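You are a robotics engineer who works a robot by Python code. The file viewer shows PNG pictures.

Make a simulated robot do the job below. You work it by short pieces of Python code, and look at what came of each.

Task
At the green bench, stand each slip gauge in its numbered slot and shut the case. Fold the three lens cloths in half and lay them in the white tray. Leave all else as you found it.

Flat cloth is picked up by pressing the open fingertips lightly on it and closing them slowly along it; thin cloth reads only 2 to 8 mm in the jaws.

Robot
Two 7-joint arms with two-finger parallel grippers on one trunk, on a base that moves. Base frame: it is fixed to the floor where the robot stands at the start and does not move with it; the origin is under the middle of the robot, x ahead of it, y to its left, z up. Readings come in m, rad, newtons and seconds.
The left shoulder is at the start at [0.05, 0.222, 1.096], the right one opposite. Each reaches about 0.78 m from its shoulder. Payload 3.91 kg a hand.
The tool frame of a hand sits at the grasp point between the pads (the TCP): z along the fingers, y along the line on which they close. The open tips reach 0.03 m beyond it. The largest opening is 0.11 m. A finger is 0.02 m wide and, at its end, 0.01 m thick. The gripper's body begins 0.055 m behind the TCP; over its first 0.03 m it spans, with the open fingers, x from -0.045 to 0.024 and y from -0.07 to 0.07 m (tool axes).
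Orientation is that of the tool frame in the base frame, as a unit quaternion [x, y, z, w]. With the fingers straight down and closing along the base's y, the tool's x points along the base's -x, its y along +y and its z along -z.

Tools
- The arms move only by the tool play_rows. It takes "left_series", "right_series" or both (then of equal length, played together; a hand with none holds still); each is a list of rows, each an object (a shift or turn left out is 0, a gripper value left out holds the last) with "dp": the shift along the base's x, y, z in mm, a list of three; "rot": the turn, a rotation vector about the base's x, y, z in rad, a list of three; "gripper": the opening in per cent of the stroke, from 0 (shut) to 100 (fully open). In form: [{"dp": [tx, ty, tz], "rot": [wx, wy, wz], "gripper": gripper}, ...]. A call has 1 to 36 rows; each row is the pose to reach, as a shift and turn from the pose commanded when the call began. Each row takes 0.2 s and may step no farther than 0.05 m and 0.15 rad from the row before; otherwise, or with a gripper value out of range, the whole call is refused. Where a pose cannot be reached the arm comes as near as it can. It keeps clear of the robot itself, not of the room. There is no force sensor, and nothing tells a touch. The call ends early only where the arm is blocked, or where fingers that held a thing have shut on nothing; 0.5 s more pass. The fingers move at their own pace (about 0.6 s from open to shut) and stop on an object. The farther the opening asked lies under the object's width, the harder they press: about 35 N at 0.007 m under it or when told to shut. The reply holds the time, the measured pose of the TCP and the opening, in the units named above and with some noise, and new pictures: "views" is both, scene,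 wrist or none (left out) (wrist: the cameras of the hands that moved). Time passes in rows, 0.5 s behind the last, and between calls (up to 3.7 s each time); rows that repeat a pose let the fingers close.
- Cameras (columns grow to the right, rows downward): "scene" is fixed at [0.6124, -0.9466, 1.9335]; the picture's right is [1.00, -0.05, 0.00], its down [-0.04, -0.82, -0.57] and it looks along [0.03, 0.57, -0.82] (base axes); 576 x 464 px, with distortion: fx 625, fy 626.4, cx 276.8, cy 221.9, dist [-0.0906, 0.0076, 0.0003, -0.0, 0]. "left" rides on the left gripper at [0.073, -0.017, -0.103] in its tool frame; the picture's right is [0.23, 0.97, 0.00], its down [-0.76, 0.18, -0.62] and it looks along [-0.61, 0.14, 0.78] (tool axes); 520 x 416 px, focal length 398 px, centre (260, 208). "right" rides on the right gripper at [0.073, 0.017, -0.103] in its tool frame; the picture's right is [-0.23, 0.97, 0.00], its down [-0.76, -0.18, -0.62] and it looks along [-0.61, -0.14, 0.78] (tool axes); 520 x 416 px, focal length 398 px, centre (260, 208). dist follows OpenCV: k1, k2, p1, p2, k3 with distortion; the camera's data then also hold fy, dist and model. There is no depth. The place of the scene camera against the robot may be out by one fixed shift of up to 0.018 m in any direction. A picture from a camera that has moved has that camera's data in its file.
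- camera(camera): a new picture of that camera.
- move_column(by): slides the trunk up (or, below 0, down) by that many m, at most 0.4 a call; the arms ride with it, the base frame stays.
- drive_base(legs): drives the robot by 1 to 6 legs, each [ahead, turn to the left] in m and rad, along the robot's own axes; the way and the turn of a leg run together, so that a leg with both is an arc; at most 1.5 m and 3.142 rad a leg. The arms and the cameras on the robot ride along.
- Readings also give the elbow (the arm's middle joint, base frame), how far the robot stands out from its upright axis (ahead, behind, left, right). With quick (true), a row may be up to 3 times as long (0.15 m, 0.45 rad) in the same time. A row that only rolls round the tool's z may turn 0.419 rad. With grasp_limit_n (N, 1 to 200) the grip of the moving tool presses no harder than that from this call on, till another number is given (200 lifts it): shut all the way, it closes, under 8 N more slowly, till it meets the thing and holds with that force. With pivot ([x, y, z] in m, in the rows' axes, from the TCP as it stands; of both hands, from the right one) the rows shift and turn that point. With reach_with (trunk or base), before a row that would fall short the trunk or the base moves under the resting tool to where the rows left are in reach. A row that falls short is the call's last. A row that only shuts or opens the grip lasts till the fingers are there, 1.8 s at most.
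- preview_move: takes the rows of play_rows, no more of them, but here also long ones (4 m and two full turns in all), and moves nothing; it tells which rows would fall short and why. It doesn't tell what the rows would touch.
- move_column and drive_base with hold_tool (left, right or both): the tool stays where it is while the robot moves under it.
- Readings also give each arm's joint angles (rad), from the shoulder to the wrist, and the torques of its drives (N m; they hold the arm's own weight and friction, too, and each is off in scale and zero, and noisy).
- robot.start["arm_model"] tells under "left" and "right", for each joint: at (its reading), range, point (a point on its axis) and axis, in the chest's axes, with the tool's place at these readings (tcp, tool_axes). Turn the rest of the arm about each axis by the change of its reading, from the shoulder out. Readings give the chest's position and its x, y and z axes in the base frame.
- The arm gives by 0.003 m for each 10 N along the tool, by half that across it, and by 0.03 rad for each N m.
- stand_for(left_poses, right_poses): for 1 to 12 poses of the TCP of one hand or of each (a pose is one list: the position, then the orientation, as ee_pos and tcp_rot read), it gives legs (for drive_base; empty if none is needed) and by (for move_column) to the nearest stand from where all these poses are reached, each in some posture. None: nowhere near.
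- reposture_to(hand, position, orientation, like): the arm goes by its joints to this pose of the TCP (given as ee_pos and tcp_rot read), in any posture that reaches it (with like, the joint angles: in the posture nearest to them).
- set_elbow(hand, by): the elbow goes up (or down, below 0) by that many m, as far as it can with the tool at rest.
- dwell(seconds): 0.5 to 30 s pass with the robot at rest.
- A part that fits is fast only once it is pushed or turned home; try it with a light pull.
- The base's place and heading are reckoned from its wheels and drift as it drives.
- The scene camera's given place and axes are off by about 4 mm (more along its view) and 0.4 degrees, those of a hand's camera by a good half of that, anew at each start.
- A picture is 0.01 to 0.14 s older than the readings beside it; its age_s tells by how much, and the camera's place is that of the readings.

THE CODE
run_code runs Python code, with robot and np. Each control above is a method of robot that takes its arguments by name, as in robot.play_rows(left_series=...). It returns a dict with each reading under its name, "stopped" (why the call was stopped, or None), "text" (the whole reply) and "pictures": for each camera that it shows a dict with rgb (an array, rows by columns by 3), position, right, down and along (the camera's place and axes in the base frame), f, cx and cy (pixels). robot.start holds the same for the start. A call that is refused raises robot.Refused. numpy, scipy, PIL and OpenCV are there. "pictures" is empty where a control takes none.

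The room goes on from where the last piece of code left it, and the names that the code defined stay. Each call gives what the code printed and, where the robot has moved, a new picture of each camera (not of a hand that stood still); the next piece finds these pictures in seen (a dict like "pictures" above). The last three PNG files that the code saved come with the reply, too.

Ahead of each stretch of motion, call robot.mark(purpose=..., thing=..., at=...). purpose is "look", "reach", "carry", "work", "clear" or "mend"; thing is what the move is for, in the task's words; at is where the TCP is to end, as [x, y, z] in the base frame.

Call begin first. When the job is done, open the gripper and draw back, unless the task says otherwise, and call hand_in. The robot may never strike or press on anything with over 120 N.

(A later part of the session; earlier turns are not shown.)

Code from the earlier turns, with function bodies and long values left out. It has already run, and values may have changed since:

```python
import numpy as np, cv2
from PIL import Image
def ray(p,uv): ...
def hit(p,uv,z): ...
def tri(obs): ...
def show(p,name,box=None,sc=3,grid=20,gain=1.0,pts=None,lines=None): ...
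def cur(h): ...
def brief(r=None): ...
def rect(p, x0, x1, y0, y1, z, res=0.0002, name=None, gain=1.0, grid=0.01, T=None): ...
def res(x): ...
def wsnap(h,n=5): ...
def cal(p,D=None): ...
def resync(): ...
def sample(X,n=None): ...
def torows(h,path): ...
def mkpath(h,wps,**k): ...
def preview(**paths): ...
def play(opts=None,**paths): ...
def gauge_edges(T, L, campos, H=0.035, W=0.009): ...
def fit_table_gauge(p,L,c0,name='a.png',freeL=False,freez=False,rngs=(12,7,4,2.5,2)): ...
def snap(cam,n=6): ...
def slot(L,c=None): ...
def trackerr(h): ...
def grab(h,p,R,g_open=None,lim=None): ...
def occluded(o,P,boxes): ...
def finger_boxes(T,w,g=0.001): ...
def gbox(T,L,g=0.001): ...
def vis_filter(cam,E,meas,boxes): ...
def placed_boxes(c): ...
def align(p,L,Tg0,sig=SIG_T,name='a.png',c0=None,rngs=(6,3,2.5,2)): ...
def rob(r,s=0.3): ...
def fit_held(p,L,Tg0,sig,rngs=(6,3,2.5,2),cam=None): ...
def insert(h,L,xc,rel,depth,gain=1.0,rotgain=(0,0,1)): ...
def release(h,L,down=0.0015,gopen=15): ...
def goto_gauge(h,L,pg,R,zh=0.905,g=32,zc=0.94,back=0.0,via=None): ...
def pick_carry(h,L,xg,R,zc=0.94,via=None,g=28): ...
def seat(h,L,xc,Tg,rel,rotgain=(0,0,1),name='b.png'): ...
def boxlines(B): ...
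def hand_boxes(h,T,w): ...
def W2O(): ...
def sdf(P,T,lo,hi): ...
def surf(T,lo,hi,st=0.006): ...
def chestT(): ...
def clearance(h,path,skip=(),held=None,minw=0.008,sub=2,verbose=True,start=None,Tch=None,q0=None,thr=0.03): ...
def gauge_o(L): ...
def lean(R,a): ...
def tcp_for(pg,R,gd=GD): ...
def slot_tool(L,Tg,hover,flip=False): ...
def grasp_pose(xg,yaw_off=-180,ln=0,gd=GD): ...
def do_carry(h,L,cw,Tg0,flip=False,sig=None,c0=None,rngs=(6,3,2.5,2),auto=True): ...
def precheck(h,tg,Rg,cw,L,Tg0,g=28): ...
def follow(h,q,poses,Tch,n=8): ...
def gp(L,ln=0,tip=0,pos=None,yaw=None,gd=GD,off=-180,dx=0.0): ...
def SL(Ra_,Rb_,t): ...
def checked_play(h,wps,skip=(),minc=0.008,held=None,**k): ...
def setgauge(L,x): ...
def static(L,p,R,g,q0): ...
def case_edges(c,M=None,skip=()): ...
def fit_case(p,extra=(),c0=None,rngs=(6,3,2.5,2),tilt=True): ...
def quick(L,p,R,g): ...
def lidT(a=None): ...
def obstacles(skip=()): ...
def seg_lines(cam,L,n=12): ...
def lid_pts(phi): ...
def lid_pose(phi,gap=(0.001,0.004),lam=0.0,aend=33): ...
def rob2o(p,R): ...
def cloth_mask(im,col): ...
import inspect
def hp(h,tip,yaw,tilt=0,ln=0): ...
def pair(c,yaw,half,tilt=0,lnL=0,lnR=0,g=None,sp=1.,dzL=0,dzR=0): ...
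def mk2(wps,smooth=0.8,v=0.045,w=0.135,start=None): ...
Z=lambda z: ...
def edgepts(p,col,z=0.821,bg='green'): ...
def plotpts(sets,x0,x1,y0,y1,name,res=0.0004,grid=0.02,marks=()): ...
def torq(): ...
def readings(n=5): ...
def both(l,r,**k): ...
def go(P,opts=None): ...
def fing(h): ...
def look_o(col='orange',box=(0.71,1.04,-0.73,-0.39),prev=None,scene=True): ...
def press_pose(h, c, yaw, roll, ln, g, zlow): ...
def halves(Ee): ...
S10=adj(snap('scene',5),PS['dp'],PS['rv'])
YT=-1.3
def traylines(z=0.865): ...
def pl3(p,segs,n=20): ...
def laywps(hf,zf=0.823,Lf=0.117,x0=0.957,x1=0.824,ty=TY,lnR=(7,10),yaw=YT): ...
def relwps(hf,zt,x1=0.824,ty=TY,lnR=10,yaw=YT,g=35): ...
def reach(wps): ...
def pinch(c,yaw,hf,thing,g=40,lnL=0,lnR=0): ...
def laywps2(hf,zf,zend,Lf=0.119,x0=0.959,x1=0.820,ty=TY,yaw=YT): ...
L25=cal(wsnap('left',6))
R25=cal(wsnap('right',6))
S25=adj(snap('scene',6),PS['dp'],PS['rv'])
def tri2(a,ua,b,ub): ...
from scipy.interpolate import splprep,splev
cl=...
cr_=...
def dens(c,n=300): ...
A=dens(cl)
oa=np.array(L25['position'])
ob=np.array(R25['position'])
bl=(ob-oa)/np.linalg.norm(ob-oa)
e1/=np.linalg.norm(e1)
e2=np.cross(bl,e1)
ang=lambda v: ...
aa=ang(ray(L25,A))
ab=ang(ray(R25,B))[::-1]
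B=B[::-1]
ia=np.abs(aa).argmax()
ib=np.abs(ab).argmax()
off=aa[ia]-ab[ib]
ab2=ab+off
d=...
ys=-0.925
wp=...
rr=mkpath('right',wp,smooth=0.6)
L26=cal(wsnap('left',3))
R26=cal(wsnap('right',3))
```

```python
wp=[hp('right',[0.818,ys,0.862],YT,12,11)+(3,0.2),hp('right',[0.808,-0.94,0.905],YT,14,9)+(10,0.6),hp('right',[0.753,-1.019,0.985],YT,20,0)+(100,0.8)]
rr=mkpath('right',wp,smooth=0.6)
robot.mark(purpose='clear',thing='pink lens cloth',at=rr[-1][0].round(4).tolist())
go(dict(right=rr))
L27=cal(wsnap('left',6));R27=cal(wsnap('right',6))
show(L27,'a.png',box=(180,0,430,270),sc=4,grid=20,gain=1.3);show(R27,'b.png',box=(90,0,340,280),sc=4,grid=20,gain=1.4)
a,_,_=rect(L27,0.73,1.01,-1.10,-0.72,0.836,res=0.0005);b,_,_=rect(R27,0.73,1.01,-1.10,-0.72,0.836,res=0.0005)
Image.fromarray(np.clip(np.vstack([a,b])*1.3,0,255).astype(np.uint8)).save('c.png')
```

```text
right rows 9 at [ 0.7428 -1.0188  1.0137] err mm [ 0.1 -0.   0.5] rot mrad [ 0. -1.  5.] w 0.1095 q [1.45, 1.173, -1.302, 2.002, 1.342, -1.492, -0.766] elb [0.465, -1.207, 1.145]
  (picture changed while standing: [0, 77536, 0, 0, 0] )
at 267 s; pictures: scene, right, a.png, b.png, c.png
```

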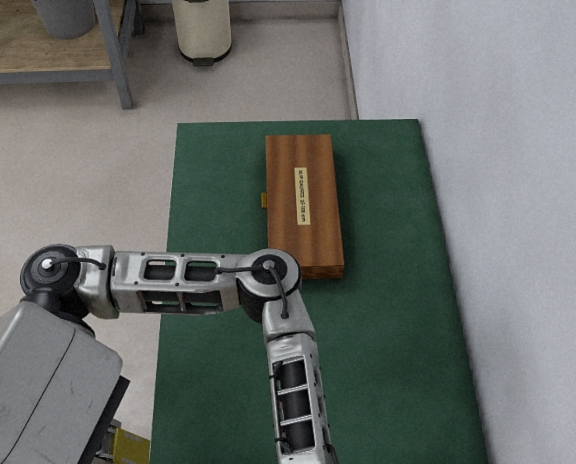

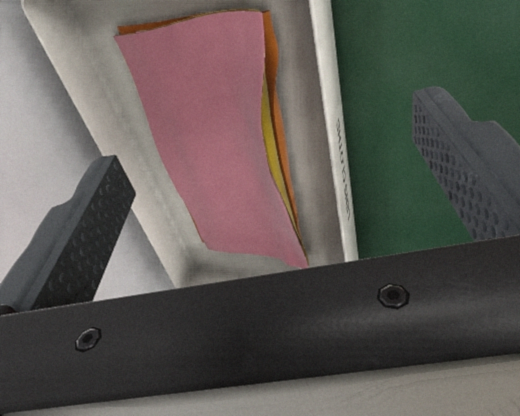

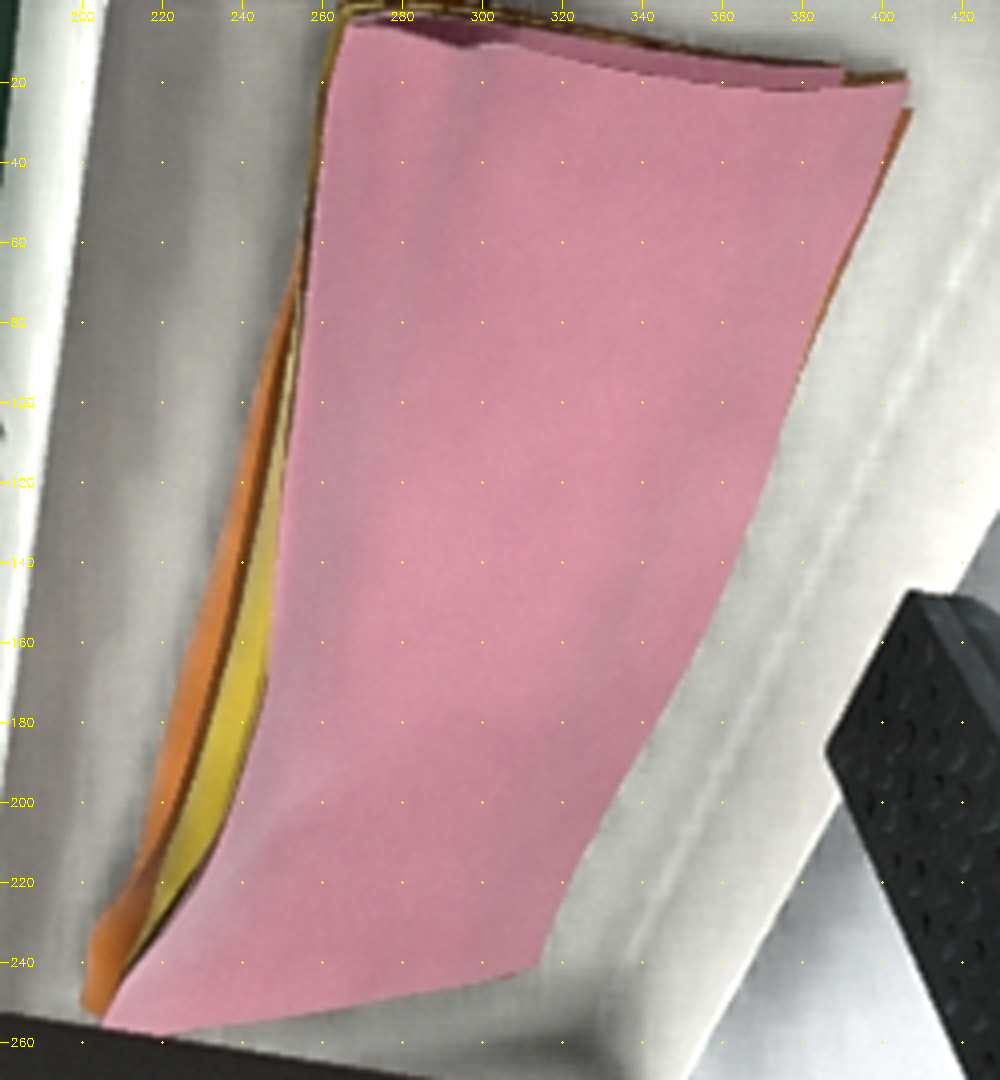

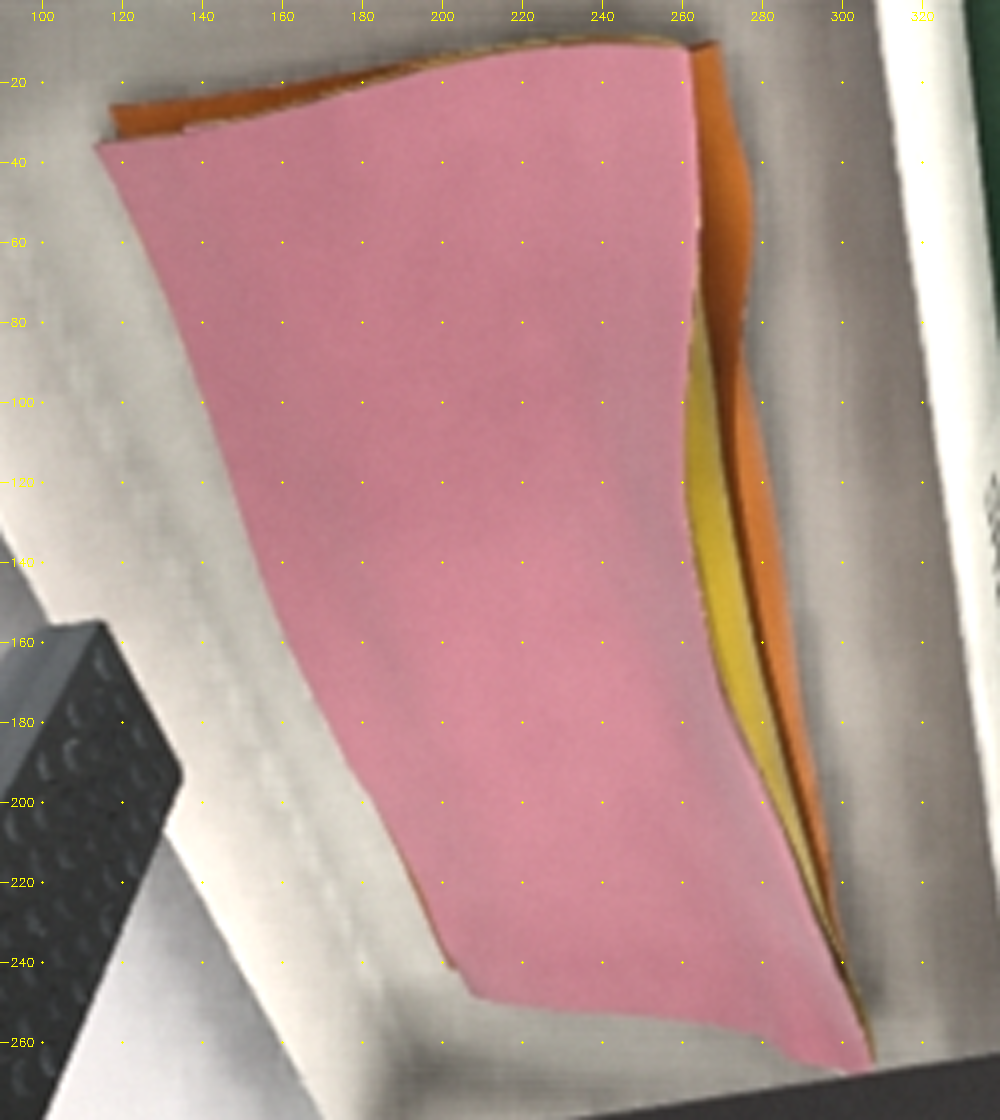

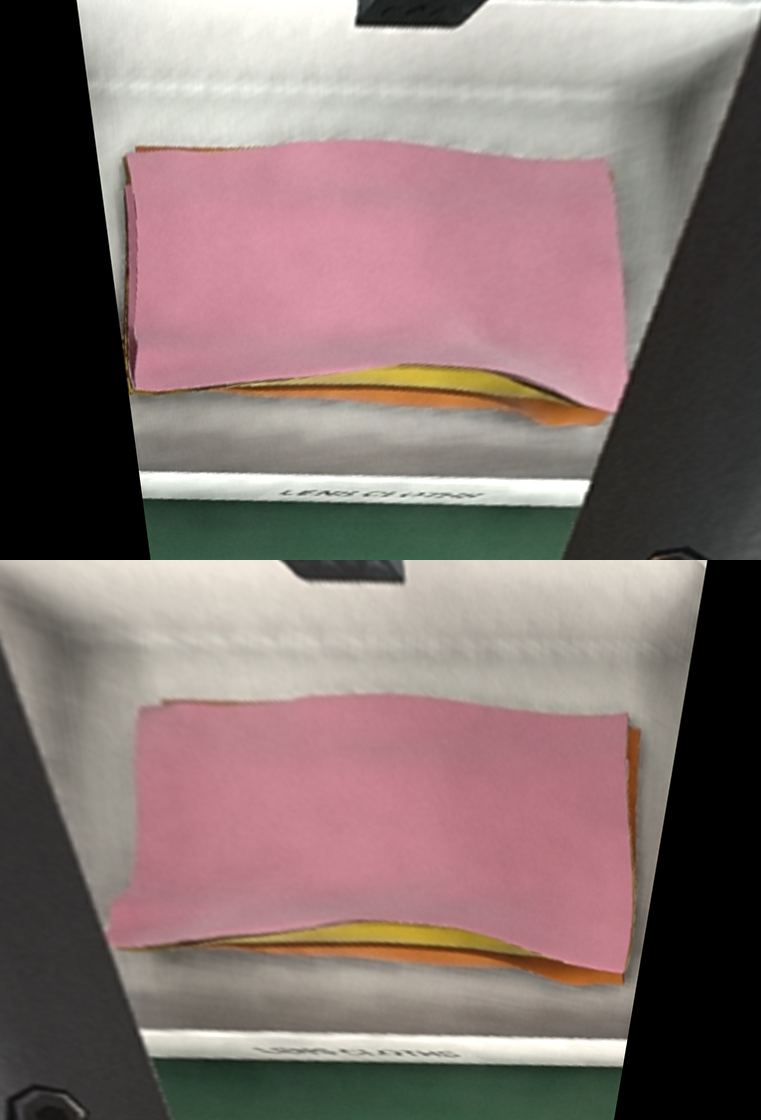

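```python
def foldline(p,v0,v1,side):
    m=cv2.morphologyEx(cloth_mask(p['rgb'],'pink').astype(np.uint8),cv2.MORPH_OPEN,np.ones((3,3),np.uint8));o=[]
    for v in range(v0,v1):
        u=np.nonzero(m[v,90:430])[0]+90
        if len(u): o.append((u.min()-.5 if side<0 else u.max()+.5,v))
    return np.array(o,float)
def dens2(c,n=300):
    tck,u=splprep(c.T,s=len(c)*0.12);return np.array(splev(np.linspace(0,1,n),tck)).T
A=dens2(foldline(L27,10,254,-1));B=dens2(foldline(R27,14,262,1))[::-1]
oa=np.array(L27['position']);ob=np.array(R27['position']);bl=(ob-oa)/np.linalg.norm(ob-oa);e1=np.cross(bl,[0,0,1]);e1/=np.linalg.norm(e1);e2=np.cross(bl,e1)
aa=np.abs(ang(ray(L27,A)));ab=np.abs(ang(ray(R27,B)));ia=aa.argmax();ib=ab.argmax();print(aa[ia],ab[ib],aa[[0,-1]],ab[[0,-1]])
ab2=ab+aa[ia]-ab[ib]
for d in(0.2,0.5,1.0,1.8):
    for side in(0,1):
        sa=slice(0,ia) if side==0 else slice(ia,None);sb=slice(0,ib) if side==0 else slice(ib,None)
        i=np.arange(300)[sa][np.abs(aa[sa]-(aa[ia]-d)).argmin()];j=np.arange(300)[sb][np.abs(ab2[sb]-(aa[ia]-d)).argmin()]
        print(d,side,tri2(L27,A[i],R27,B[j]))
L28=cal(wsnap('left',6))
print('change',np.abs(cv2.GaussianBlur(L28['rgb']-L27['rgb'],(0,0),1.2)).max());brief()
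```

```text
26.727585729654386 26.910032588256893 [23.6208 22.9691] [23.9366 22.8259]
0.2 0 (array([ 0.8212, -0.9053,  0.8512]), np.float64(0.0009))
0.2 1 (array([ 0.8215, -0.9446,  0.8484]), np.float64(0.0009))
0.5 0 (array([ 0.8203, -0.8949,  0.8505]), np.float64(0.001))
0.5 1 (array([ 0.8197, -0.9566,  0.8477]), np.float64(0.001))
1.0 0 (array([ 0.8177, -0.88  ,  0.8509]), np.float64(0.0008))
1.0 1 (array([ 0.8171, -0.9686,  0.8469]), np.float64(0.001))
1.8 0 (array([ 0.8141, -0.8488,  0.8514]), np.float64(0.0009))
1.8 1 (array([ 0.8126, -0.9821,  0.8462]), np.float64(0.001))
  (picture changed while standing: [5, 0, 0, 0, 4535] )
change 4.9143835269771055
t 267.4 stopped None base [0.2934, -0.7147, -0.026] chest [0.2957, -0.7135, 1.1555]
  left [ 0.7474 -0.8004  1.0135] eul [-91.08 -19.88  -0.52] w 0.1099 q [1.599, 0.024, -1.484, 1.518, 1.246, -1.632, -0.091] elb [0.649, -0.514, 1.166]
  right [ 0.7428 -1.0188  1.0137] eul [ 88.95 -20.04  -0.35] w 0.1095 q [1.45, 1.173, -1.302, 2.002, 1.342, -1.492, -0.766] elb [0.465, -1.207, 1.145]
at 267 s; pictures: none, as the robot has not moved
```

Request:
hand_in()

```text
Handed in.
```

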